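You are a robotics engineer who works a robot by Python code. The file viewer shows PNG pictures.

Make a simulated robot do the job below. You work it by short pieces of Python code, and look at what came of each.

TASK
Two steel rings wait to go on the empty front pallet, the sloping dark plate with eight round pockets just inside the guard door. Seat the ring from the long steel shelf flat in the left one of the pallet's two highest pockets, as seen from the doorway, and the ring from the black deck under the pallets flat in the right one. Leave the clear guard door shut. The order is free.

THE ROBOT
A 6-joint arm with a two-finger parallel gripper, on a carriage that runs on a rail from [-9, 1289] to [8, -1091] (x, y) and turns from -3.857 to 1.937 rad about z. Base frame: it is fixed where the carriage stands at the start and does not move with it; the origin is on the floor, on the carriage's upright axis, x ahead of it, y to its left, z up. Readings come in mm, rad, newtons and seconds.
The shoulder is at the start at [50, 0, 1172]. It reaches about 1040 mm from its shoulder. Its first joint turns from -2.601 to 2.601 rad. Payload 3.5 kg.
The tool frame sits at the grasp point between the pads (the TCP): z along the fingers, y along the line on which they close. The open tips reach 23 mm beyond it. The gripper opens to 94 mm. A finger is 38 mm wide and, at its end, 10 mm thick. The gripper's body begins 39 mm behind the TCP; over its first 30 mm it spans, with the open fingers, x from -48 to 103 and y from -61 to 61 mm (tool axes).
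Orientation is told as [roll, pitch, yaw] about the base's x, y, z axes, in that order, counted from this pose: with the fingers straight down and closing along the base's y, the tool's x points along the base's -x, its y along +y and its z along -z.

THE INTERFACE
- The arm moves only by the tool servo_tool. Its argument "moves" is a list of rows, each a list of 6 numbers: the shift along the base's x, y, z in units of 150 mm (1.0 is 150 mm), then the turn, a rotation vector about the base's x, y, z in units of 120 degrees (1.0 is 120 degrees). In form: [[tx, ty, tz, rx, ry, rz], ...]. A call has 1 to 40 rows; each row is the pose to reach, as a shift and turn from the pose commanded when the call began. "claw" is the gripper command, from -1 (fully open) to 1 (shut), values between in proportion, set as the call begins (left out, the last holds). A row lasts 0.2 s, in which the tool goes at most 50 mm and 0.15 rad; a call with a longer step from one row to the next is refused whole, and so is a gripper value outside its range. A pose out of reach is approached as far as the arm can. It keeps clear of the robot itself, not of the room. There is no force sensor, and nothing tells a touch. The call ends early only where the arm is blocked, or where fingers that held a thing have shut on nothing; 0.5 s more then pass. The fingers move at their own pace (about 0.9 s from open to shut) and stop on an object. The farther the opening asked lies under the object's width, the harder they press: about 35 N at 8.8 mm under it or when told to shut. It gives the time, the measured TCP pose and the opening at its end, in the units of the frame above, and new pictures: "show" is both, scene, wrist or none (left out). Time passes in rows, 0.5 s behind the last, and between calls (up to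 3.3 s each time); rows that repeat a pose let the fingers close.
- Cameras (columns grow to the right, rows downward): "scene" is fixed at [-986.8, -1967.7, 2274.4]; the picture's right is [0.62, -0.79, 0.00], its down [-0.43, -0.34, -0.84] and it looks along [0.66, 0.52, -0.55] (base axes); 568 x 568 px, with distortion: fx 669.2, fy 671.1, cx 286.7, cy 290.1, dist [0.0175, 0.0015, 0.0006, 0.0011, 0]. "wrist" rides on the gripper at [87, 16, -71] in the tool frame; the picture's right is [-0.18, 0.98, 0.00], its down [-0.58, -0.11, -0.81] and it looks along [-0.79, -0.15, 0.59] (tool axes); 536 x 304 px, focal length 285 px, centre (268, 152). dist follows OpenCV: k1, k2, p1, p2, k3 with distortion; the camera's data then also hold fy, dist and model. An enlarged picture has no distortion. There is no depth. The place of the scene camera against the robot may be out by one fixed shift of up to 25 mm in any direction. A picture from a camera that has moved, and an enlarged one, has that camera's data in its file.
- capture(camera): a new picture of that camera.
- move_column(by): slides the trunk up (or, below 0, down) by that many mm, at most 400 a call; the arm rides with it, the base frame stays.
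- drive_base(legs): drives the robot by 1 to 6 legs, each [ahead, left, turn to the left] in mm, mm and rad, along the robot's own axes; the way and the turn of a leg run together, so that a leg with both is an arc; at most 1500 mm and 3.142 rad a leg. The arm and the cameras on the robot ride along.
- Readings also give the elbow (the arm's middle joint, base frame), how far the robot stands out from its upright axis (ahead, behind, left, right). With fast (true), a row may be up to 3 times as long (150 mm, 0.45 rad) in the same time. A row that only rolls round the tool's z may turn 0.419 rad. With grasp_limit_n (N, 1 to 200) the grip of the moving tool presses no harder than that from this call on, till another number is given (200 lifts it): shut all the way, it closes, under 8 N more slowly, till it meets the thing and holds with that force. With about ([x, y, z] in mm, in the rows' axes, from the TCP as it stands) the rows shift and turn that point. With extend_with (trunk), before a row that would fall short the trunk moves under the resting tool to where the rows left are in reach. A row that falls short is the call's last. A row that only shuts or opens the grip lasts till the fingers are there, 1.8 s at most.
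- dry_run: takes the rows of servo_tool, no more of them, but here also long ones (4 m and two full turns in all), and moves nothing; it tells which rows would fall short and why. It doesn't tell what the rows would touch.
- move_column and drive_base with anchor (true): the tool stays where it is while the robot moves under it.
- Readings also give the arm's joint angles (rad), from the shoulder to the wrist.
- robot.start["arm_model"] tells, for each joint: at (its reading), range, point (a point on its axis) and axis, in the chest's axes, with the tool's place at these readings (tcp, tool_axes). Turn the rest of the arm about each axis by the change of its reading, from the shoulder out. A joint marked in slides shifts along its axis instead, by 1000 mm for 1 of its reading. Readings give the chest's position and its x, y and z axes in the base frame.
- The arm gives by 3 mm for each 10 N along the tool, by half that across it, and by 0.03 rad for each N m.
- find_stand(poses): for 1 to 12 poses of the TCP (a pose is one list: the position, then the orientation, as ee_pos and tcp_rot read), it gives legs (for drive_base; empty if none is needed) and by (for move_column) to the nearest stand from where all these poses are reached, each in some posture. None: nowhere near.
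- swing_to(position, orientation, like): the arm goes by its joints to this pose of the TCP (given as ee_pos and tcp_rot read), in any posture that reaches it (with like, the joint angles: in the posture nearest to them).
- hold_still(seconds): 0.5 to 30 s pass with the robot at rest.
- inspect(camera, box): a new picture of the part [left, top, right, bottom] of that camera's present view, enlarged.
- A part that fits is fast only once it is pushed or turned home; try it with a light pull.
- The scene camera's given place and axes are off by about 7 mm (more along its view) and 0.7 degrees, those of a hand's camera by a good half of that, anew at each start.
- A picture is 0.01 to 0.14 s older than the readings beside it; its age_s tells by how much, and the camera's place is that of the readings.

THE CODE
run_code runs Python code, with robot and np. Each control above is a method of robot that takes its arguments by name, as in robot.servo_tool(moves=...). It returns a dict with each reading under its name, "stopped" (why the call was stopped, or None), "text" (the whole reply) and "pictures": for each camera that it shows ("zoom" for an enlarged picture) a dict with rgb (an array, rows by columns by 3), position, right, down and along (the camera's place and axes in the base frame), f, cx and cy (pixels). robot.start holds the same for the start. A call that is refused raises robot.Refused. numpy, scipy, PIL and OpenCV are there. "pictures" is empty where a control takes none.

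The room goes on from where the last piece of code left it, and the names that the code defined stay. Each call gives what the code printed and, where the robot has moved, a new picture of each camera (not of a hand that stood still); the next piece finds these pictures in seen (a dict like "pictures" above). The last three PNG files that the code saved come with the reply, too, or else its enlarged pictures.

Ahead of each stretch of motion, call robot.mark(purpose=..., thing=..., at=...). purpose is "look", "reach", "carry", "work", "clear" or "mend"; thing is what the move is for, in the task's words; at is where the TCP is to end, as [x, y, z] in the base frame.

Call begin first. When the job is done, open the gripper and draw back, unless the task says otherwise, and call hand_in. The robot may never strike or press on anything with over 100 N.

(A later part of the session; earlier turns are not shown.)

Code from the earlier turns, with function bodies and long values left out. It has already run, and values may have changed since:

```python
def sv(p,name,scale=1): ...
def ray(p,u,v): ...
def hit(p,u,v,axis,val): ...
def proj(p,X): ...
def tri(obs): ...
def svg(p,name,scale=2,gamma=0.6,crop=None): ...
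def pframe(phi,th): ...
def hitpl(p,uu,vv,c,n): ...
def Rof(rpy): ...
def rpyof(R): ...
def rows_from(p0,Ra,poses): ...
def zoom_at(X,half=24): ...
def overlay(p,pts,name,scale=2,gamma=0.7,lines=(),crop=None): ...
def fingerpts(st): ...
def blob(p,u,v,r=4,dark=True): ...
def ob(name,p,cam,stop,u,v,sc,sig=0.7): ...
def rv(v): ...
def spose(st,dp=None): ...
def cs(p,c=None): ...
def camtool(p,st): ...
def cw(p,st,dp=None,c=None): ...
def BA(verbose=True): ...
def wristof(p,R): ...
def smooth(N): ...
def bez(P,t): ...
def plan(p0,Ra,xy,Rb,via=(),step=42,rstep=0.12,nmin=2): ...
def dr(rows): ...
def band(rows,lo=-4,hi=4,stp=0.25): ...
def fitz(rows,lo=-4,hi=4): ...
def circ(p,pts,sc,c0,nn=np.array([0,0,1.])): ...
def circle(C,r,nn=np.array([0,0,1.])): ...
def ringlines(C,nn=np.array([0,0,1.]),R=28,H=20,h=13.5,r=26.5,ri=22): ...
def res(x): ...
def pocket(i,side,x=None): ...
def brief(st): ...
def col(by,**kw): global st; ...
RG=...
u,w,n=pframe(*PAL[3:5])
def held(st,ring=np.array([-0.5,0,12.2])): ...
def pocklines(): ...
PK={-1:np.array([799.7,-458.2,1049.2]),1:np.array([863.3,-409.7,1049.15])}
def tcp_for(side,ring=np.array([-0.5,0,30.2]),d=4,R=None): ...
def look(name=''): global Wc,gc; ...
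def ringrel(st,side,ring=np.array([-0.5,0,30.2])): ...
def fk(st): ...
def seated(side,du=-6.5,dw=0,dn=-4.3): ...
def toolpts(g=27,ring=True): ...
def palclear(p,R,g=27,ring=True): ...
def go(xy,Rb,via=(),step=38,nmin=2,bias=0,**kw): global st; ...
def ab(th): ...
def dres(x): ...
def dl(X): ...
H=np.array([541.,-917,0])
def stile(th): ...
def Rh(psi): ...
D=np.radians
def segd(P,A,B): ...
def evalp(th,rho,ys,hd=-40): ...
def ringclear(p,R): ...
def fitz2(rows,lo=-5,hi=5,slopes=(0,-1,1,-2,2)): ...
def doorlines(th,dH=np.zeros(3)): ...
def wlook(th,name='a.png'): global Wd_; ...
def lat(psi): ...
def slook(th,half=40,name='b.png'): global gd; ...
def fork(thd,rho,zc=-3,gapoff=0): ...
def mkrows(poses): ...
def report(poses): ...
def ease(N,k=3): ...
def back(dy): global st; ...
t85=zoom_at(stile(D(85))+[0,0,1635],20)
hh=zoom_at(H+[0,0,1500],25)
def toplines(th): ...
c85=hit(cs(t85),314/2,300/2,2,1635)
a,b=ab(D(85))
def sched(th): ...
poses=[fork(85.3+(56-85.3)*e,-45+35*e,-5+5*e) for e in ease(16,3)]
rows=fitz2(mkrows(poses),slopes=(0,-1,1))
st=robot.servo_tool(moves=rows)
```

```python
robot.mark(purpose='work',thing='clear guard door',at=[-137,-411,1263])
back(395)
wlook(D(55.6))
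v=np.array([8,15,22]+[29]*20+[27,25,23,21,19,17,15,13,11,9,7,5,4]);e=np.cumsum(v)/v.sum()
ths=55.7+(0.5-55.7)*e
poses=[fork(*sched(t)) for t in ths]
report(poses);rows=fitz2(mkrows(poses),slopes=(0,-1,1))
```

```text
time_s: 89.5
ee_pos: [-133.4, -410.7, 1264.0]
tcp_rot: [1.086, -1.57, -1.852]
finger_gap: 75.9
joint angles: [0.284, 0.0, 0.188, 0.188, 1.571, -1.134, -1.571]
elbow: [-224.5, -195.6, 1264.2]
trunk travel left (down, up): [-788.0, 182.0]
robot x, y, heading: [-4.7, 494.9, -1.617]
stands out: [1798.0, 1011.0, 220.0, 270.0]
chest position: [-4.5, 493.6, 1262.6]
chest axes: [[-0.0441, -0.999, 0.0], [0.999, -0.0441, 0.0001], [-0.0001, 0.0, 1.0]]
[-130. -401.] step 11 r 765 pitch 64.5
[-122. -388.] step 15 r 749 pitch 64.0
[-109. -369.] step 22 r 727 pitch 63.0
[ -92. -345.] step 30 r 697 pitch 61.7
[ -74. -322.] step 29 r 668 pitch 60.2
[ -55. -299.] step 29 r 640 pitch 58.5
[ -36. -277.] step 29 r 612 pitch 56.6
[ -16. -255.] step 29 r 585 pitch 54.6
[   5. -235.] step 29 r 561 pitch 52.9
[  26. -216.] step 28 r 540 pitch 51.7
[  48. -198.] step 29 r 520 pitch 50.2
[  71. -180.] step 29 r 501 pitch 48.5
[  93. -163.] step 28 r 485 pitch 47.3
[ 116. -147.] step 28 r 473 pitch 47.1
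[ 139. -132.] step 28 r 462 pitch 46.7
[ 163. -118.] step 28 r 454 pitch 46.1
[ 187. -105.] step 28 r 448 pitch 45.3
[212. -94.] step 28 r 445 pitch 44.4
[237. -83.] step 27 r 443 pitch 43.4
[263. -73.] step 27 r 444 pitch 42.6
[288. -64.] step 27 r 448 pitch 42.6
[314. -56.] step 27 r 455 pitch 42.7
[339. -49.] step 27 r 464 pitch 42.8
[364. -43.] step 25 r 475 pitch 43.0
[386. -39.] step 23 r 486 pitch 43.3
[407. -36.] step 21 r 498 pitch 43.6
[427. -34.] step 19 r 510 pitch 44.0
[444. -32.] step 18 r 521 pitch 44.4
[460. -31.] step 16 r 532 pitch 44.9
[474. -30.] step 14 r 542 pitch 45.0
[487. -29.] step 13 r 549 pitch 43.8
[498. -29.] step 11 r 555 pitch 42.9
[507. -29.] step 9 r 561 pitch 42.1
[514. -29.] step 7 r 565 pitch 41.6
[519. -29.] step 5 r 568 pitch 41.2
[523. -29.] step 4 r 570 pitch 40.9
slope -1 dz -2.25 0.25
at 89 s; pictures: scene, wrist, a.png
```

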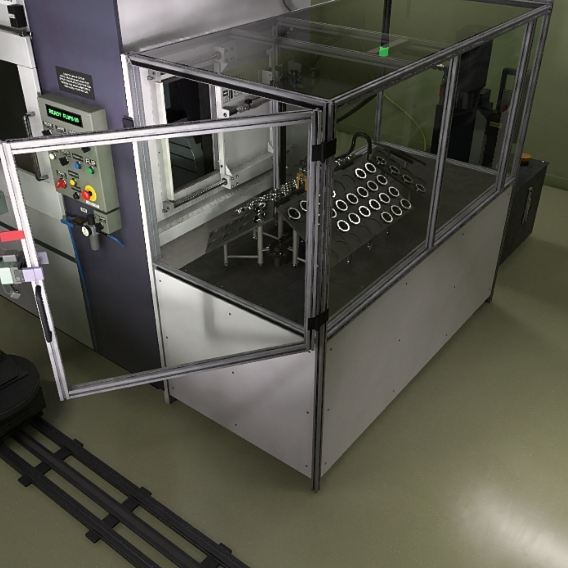

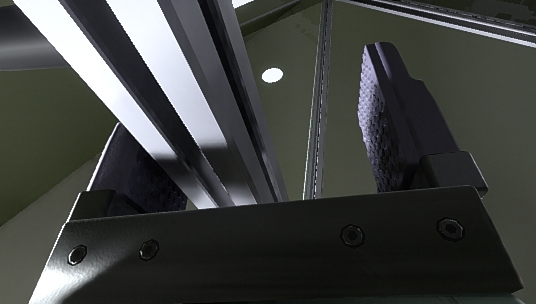

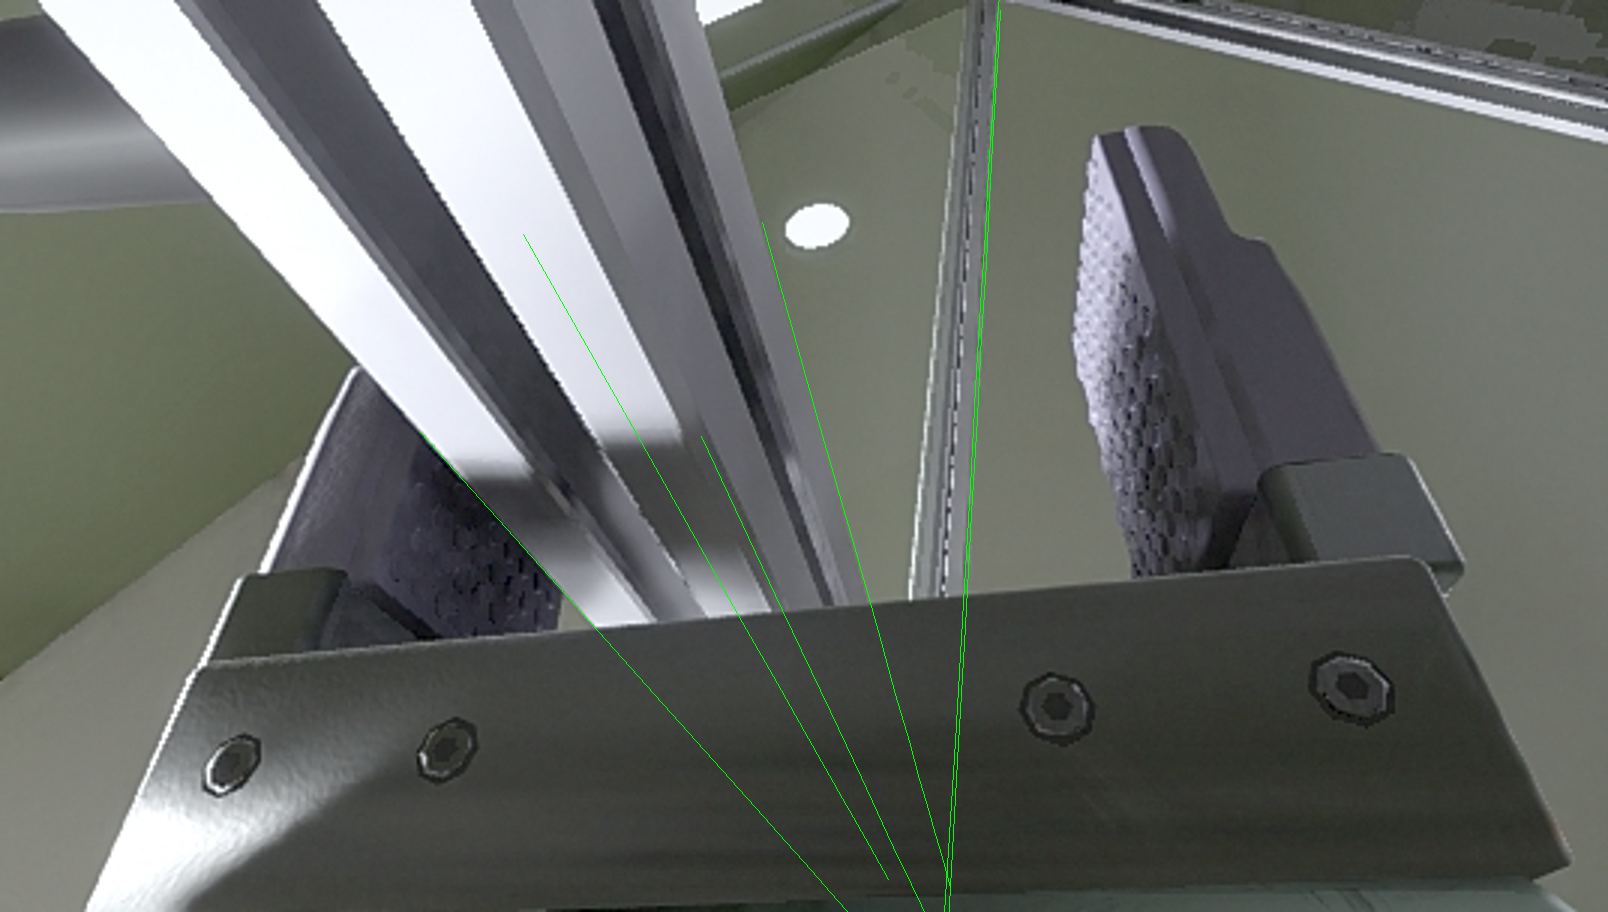

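```python
robot.mark(purpose='work',thing='clear guard door',at=[523,-29,1263])
st=robot.servo_tool(moves=rows);brief(st)
wlook(D(0.5))
k1=zoom_at([555,-40,1330],30);t0_=zoom_at([560,-60,1630],15)
overlay(cs(k1),fingerpts(st),'b.png',2,0.7);overlay(cs(t0_),[],'c.png',2,0.7,lines=toplines(D(0.5)))
```

```text
{'stopped': None, 'time_s': 96.9, 'ee_pos': [523.0, -29.9, 1262.3], 'tcp_rot': [0.704, -1.566, -0.88], 'finger_gap': 75.9, 'joint angles': [-0.726, 0.0, 0.086, 0.086, 1.566, -0.714, -1.566], 'chest position': [-4.8, 493.6, 1262.5]}
at 97 s; pictures: scene, wrist, a.png, b.png, c.png
```

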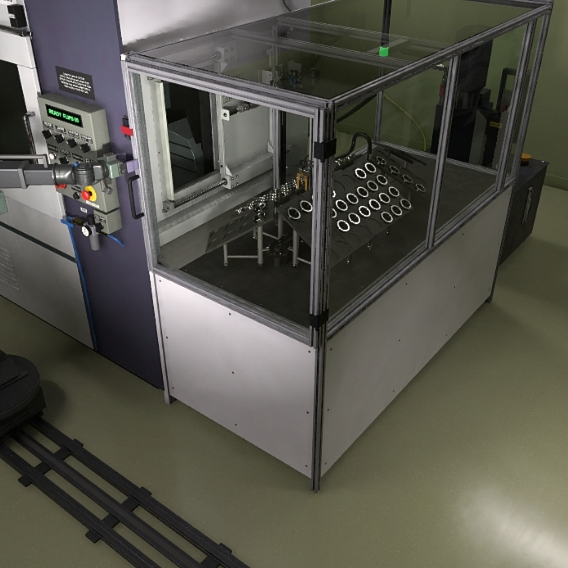

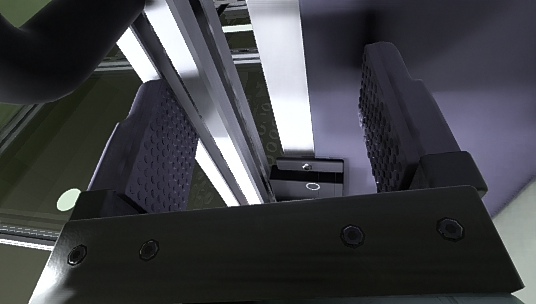

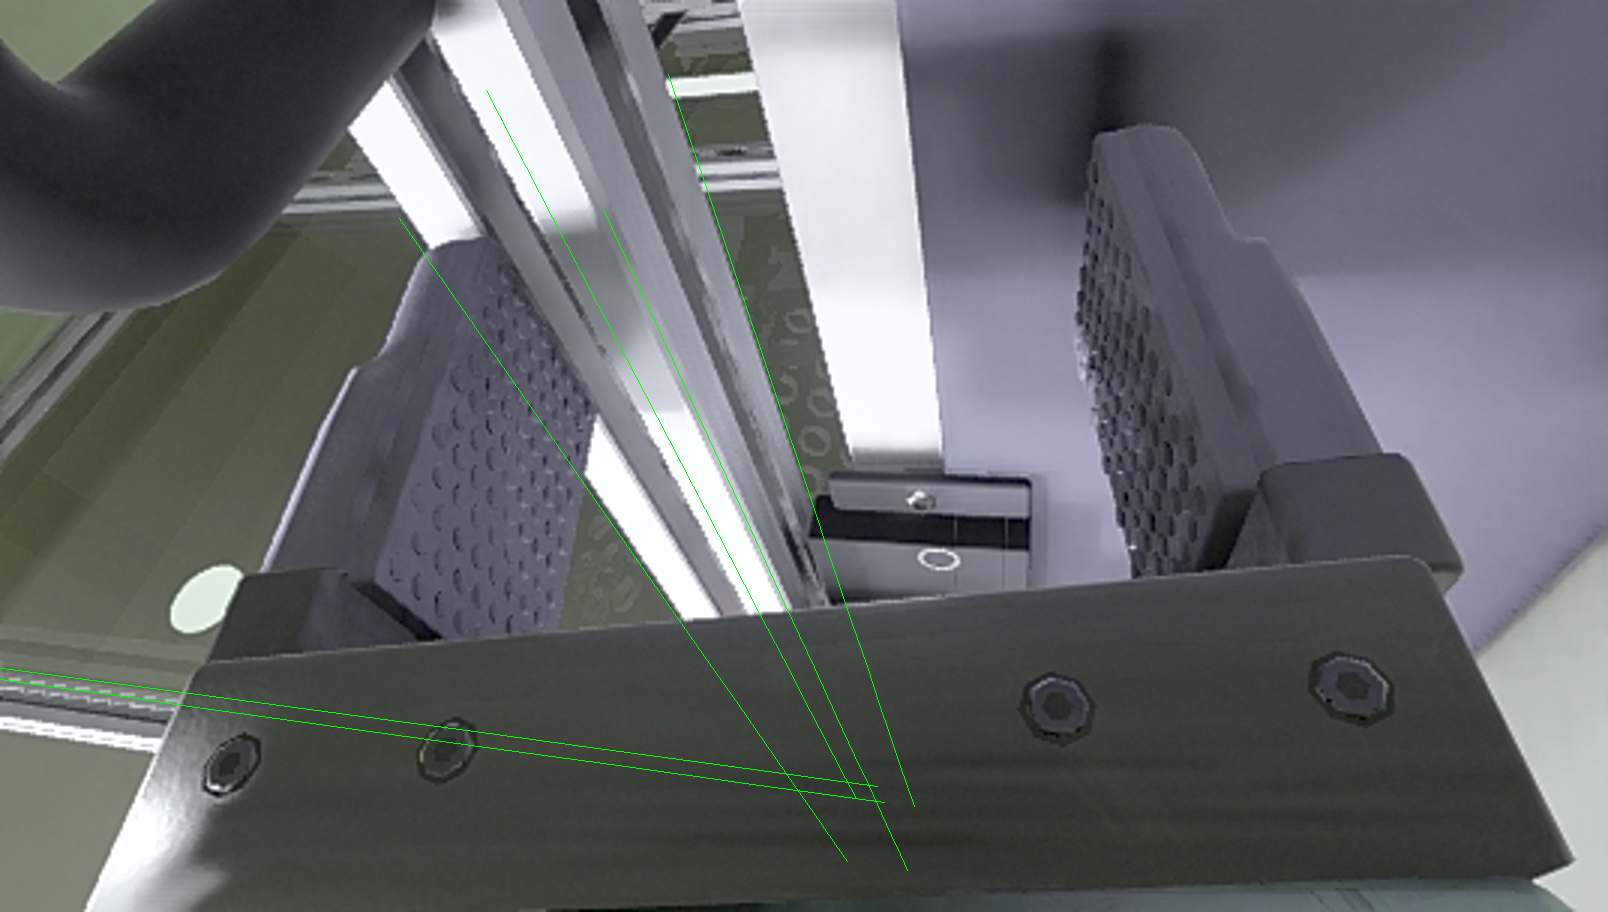

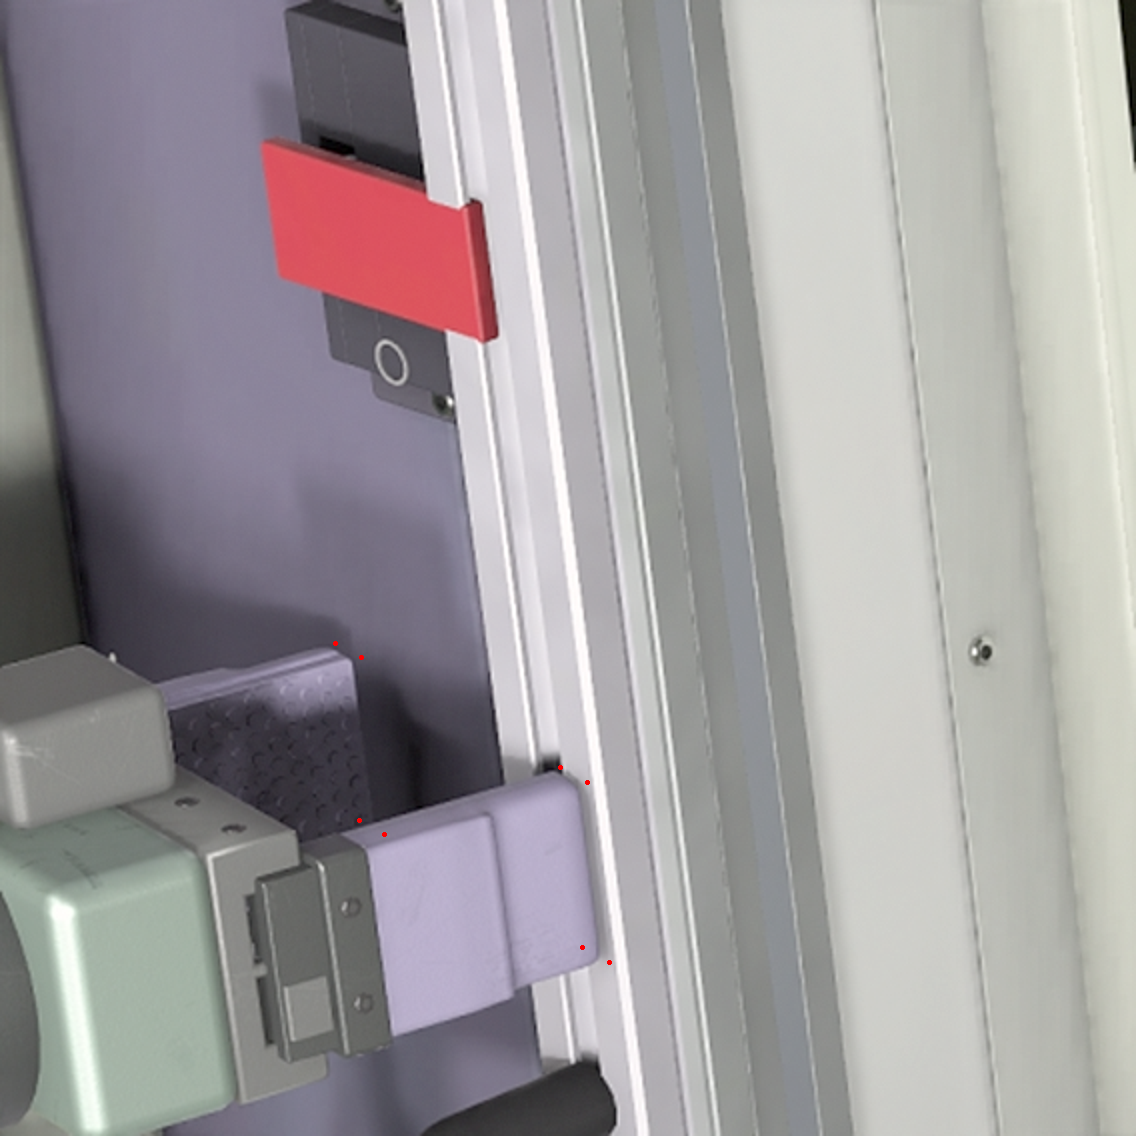

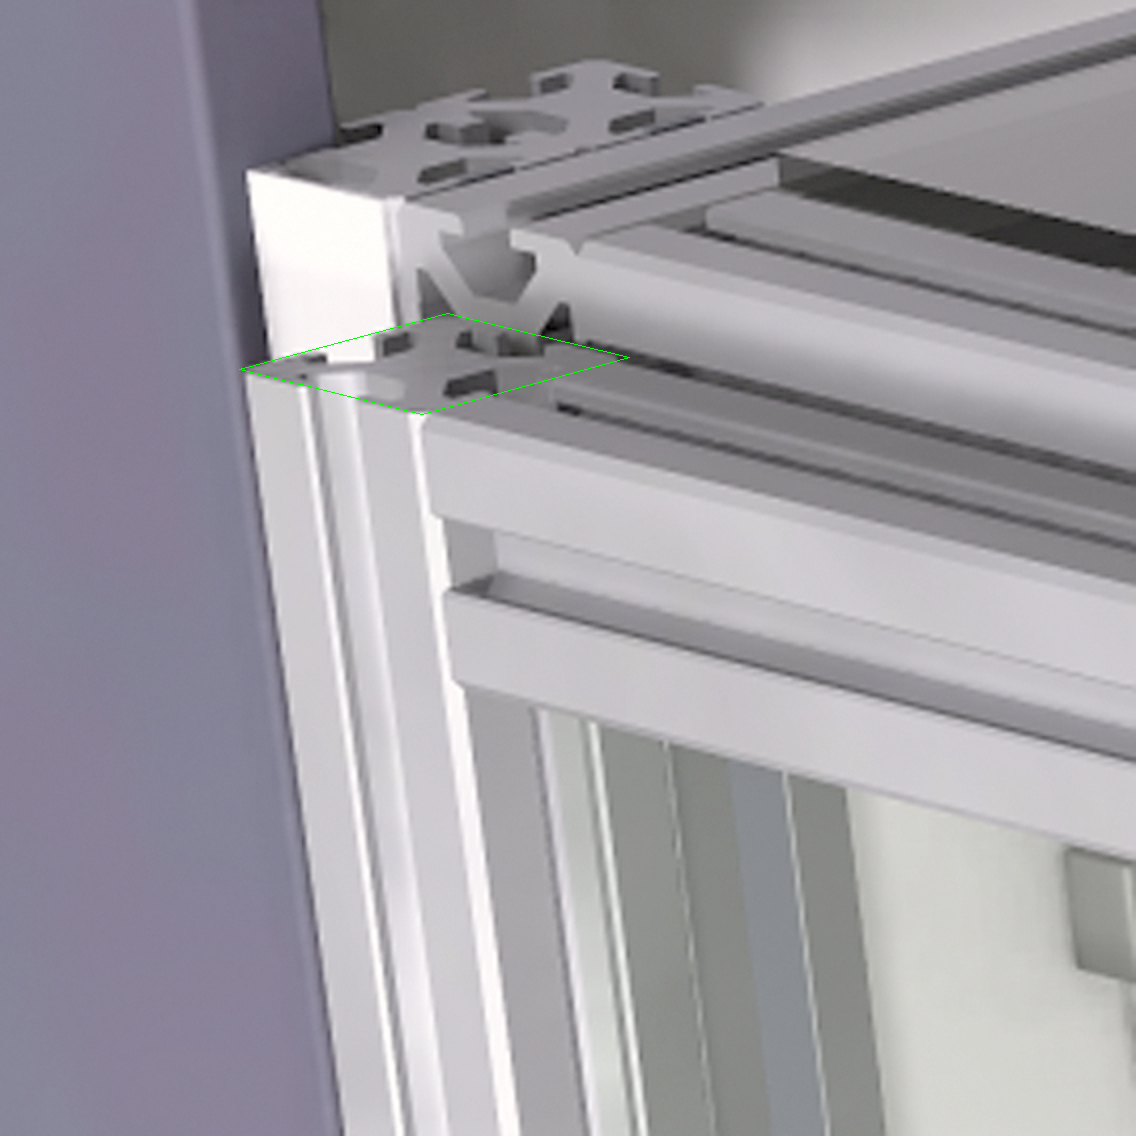

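```python
t1_=zoom_at([565,-880,1630],20)
svg(t1_,'a.png',2,0.7)
print('free end: door outer',hit(cs(t0_),425/2,416/2,2,1635),hit(cs(t0_),1136/2,574/2,2,1635),'frame',hit(cs(t0_),398/2,199/2,2,1645),hit(cs(t0_),1136/2,378/2,2,1645))
```

```text
free end: door outer [ 538.307  -85.242 1635.   ] [ 543.451 -194.081 1635.   ] frame [ 572.098  -43.388 1645.   ] [ 571.902 -164.42  1645.   ]
at 97 s; pictures: a.png
```

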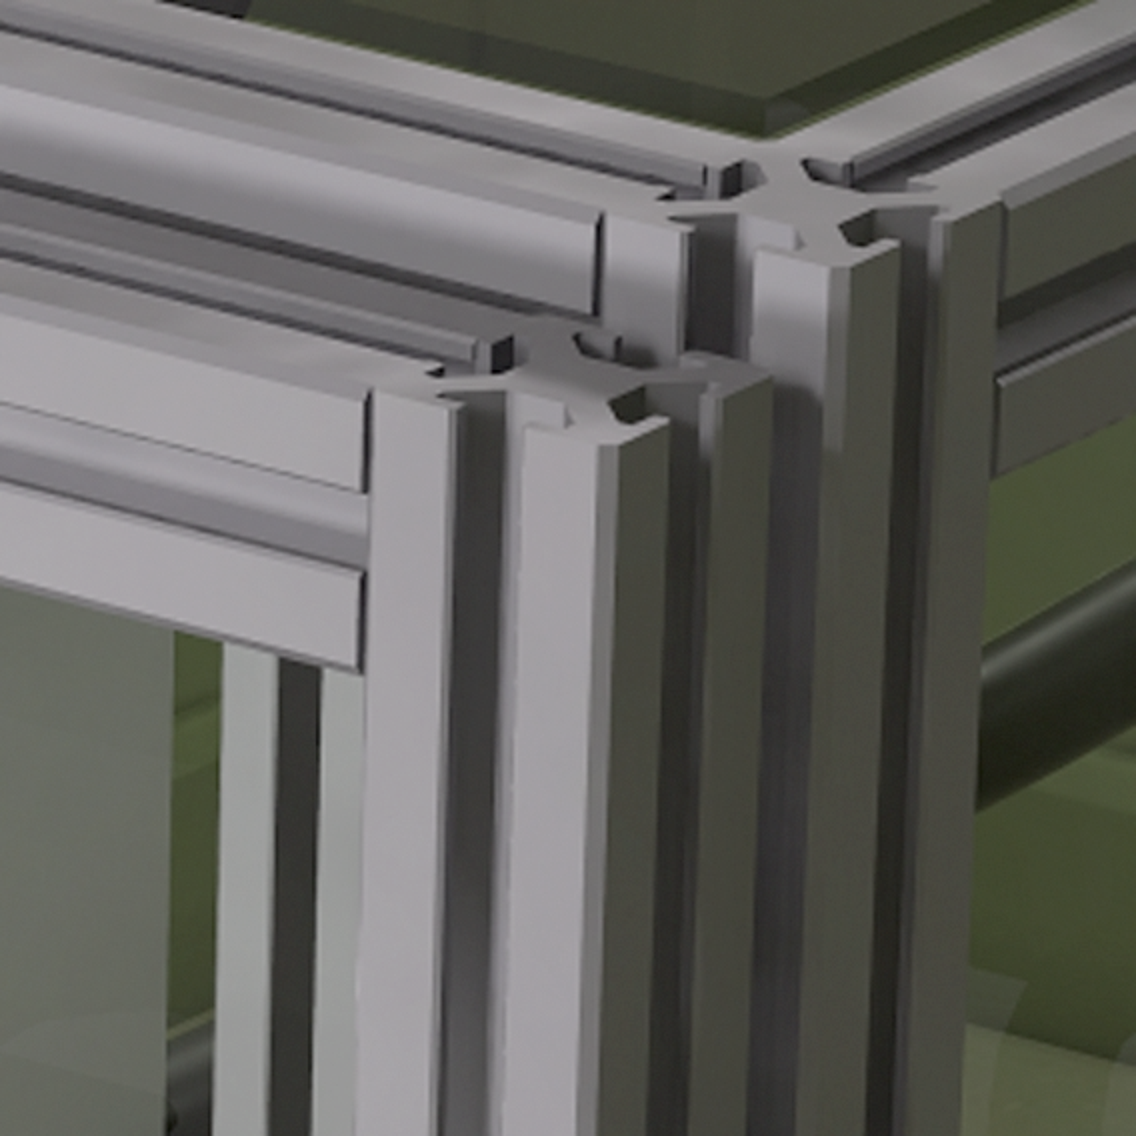

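```python
print('hinge end: door outer',hit(cs(t1_),375/2,391/2,2,1635),hit(cs(t1_),600/2,444/2,2,1635),'frame',hit(cs(t1_),606/2,214/2,2,1645),hit(cs(t1_),833/2,267/2,2,1645))
print('free end',hit(cs(t0_),248/2,374/2,2,1635),hit(cs(t0_),408/2,413/2,2,1635),'frame',hit(cs(t0_),249/2,172/2,2,1645),hit(cs(t0_),385/2,200/2,2,1645),hit(cs(t0_),570/2,240/2,2,1645))
```

```text
hinge end: door outer [ 543.44 -882.95 1635.  ] [ 544.166 -909.929 1635.   ] frame [ 577.465 -886.614 1645.   ] [ 577.897 -914.058 1645.   ]
free end [ 537.721  -56.491 1635.   ] [ 537.969  -82.825 1635.   ] frame [ 569.51   -21.243 1645.   ] [ 570.912  -42.583 1645.   ] [ 572.256  -71.948 1645.   ]
at 97 s; pictures: none, as the robot has not moved
```

```python
p0,Ra=spose(st)
rows=fitz2(rows_from(p0,Ra,plan(p0,Ra,[343,-30],Ra,step=42)),slopes=(0,-1,1))
robot.mark(purpose='clear',thing='clear guard door',at=[343,-30,1263])
st=robot.servo_tool(moves=rows,claw=-1);brief(st)
t2=zoom_at([560,-60,1630],15);overlay(cs(t2),[],'a.png',1.5,0.7,lines=toplines(D(0.5)))
gc=zoom_at((PK[1]+PK[-1])/2+[0,0,10],18)
overlay(cs(gc),[],'b.png',1.5,0.6,lines=ringlines(seated(-1),n,**RG)[:1]+ringlines(seated(1),n,**RG)[:1])
zz=robot.inspect(camera='scene',box=[30,50,340,360])['pictures']['zoom'];svg(zz,'c.png',2,0.8)
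```

```text
slope 1 dz -0.5 4.5
{'stopped': None, 'time_s': 98.4, 'ee_pos': [345.3, -27.6, 1262.2], 'tcp_rot': [0.799, -1.567, -0.972], 'finger_gap': 93.9, 'joint angles': [-0.435, 0.0, 0.038, 0.038, 1.569, -1.005, -1.567], 'chest position': [-4.3, 493.7, 1262.6]}
at 98 s; pictures: scene, wrist, a.png, b.png, c.png
```

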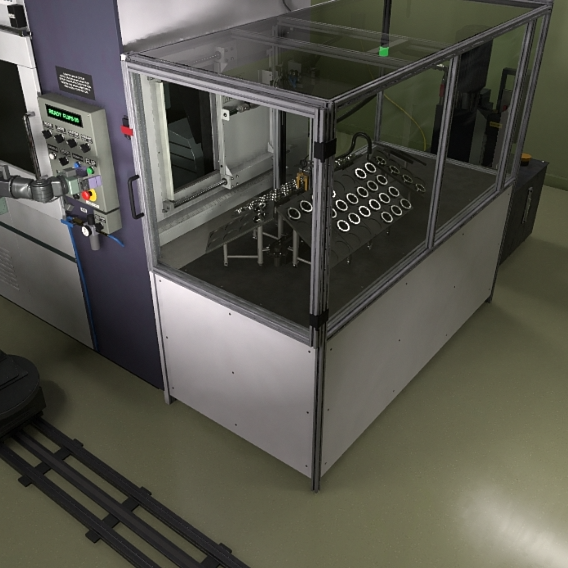

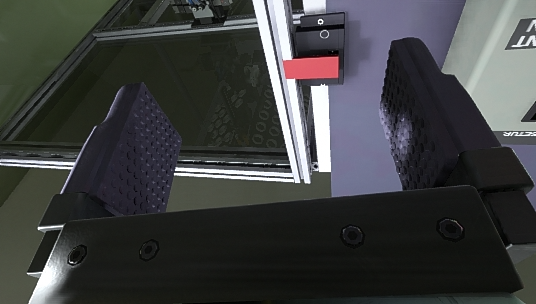

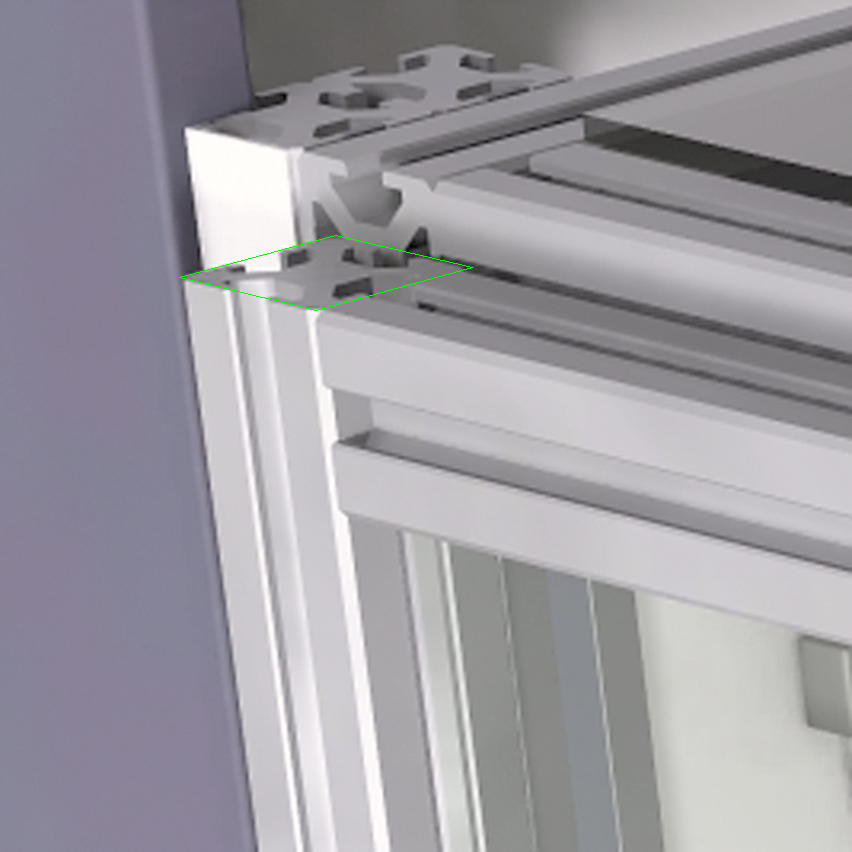

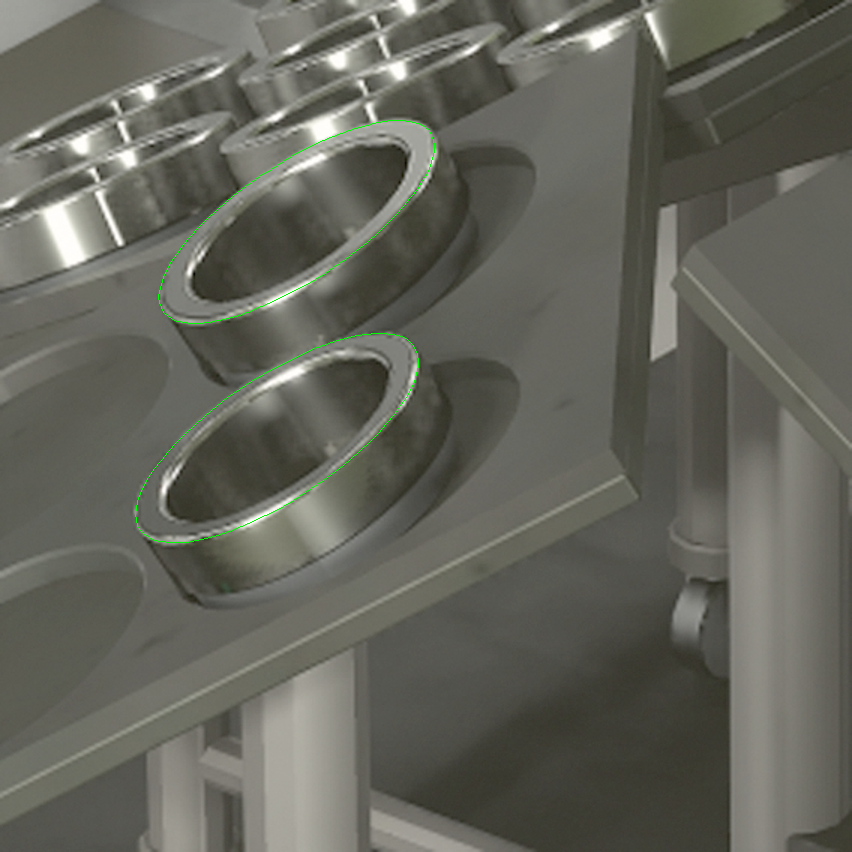

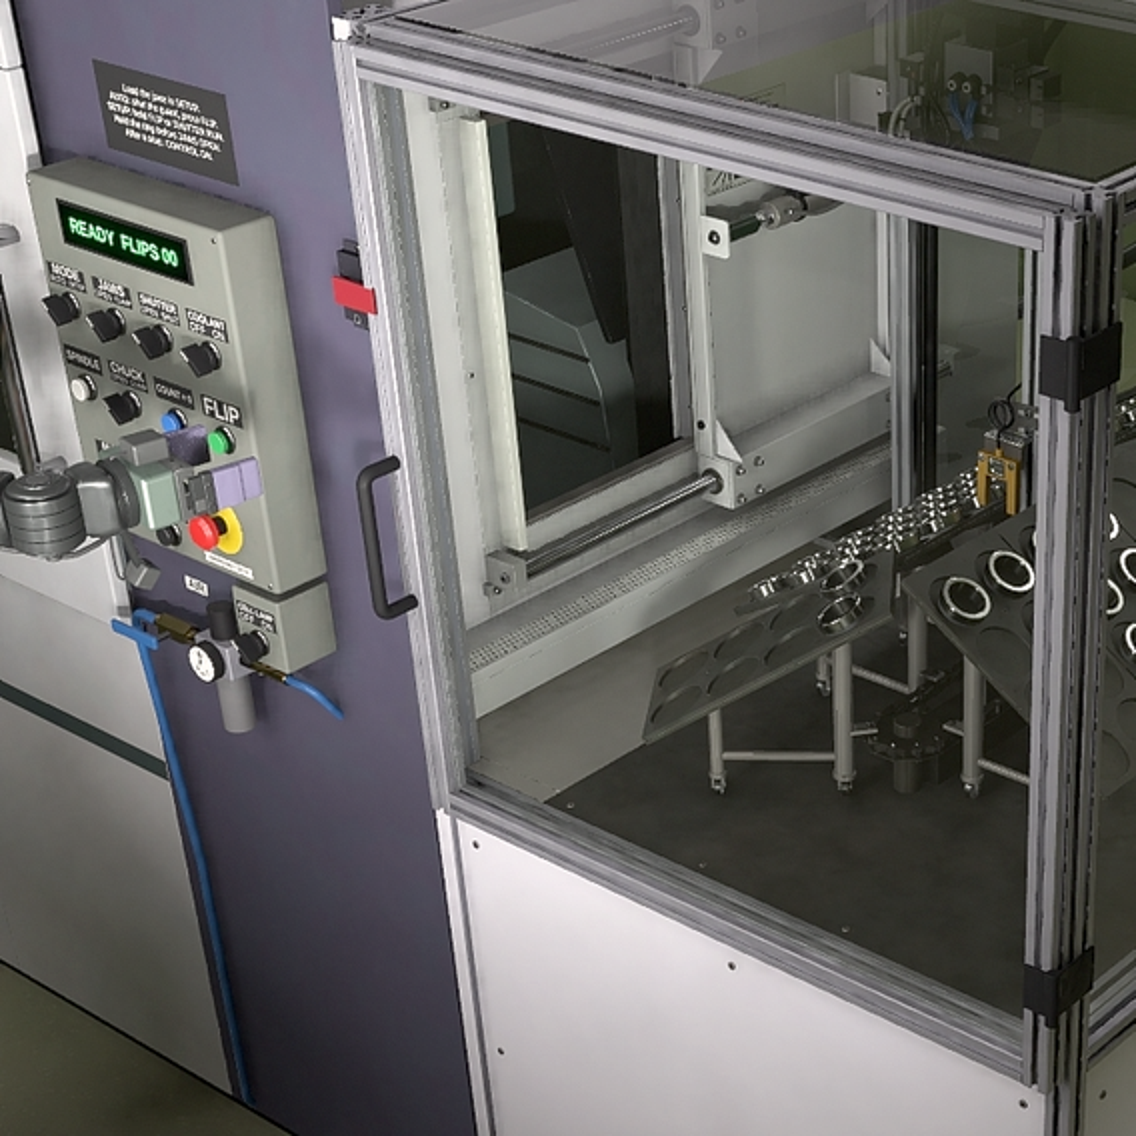

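Request:
hand_in()

```text
Handed in.
```

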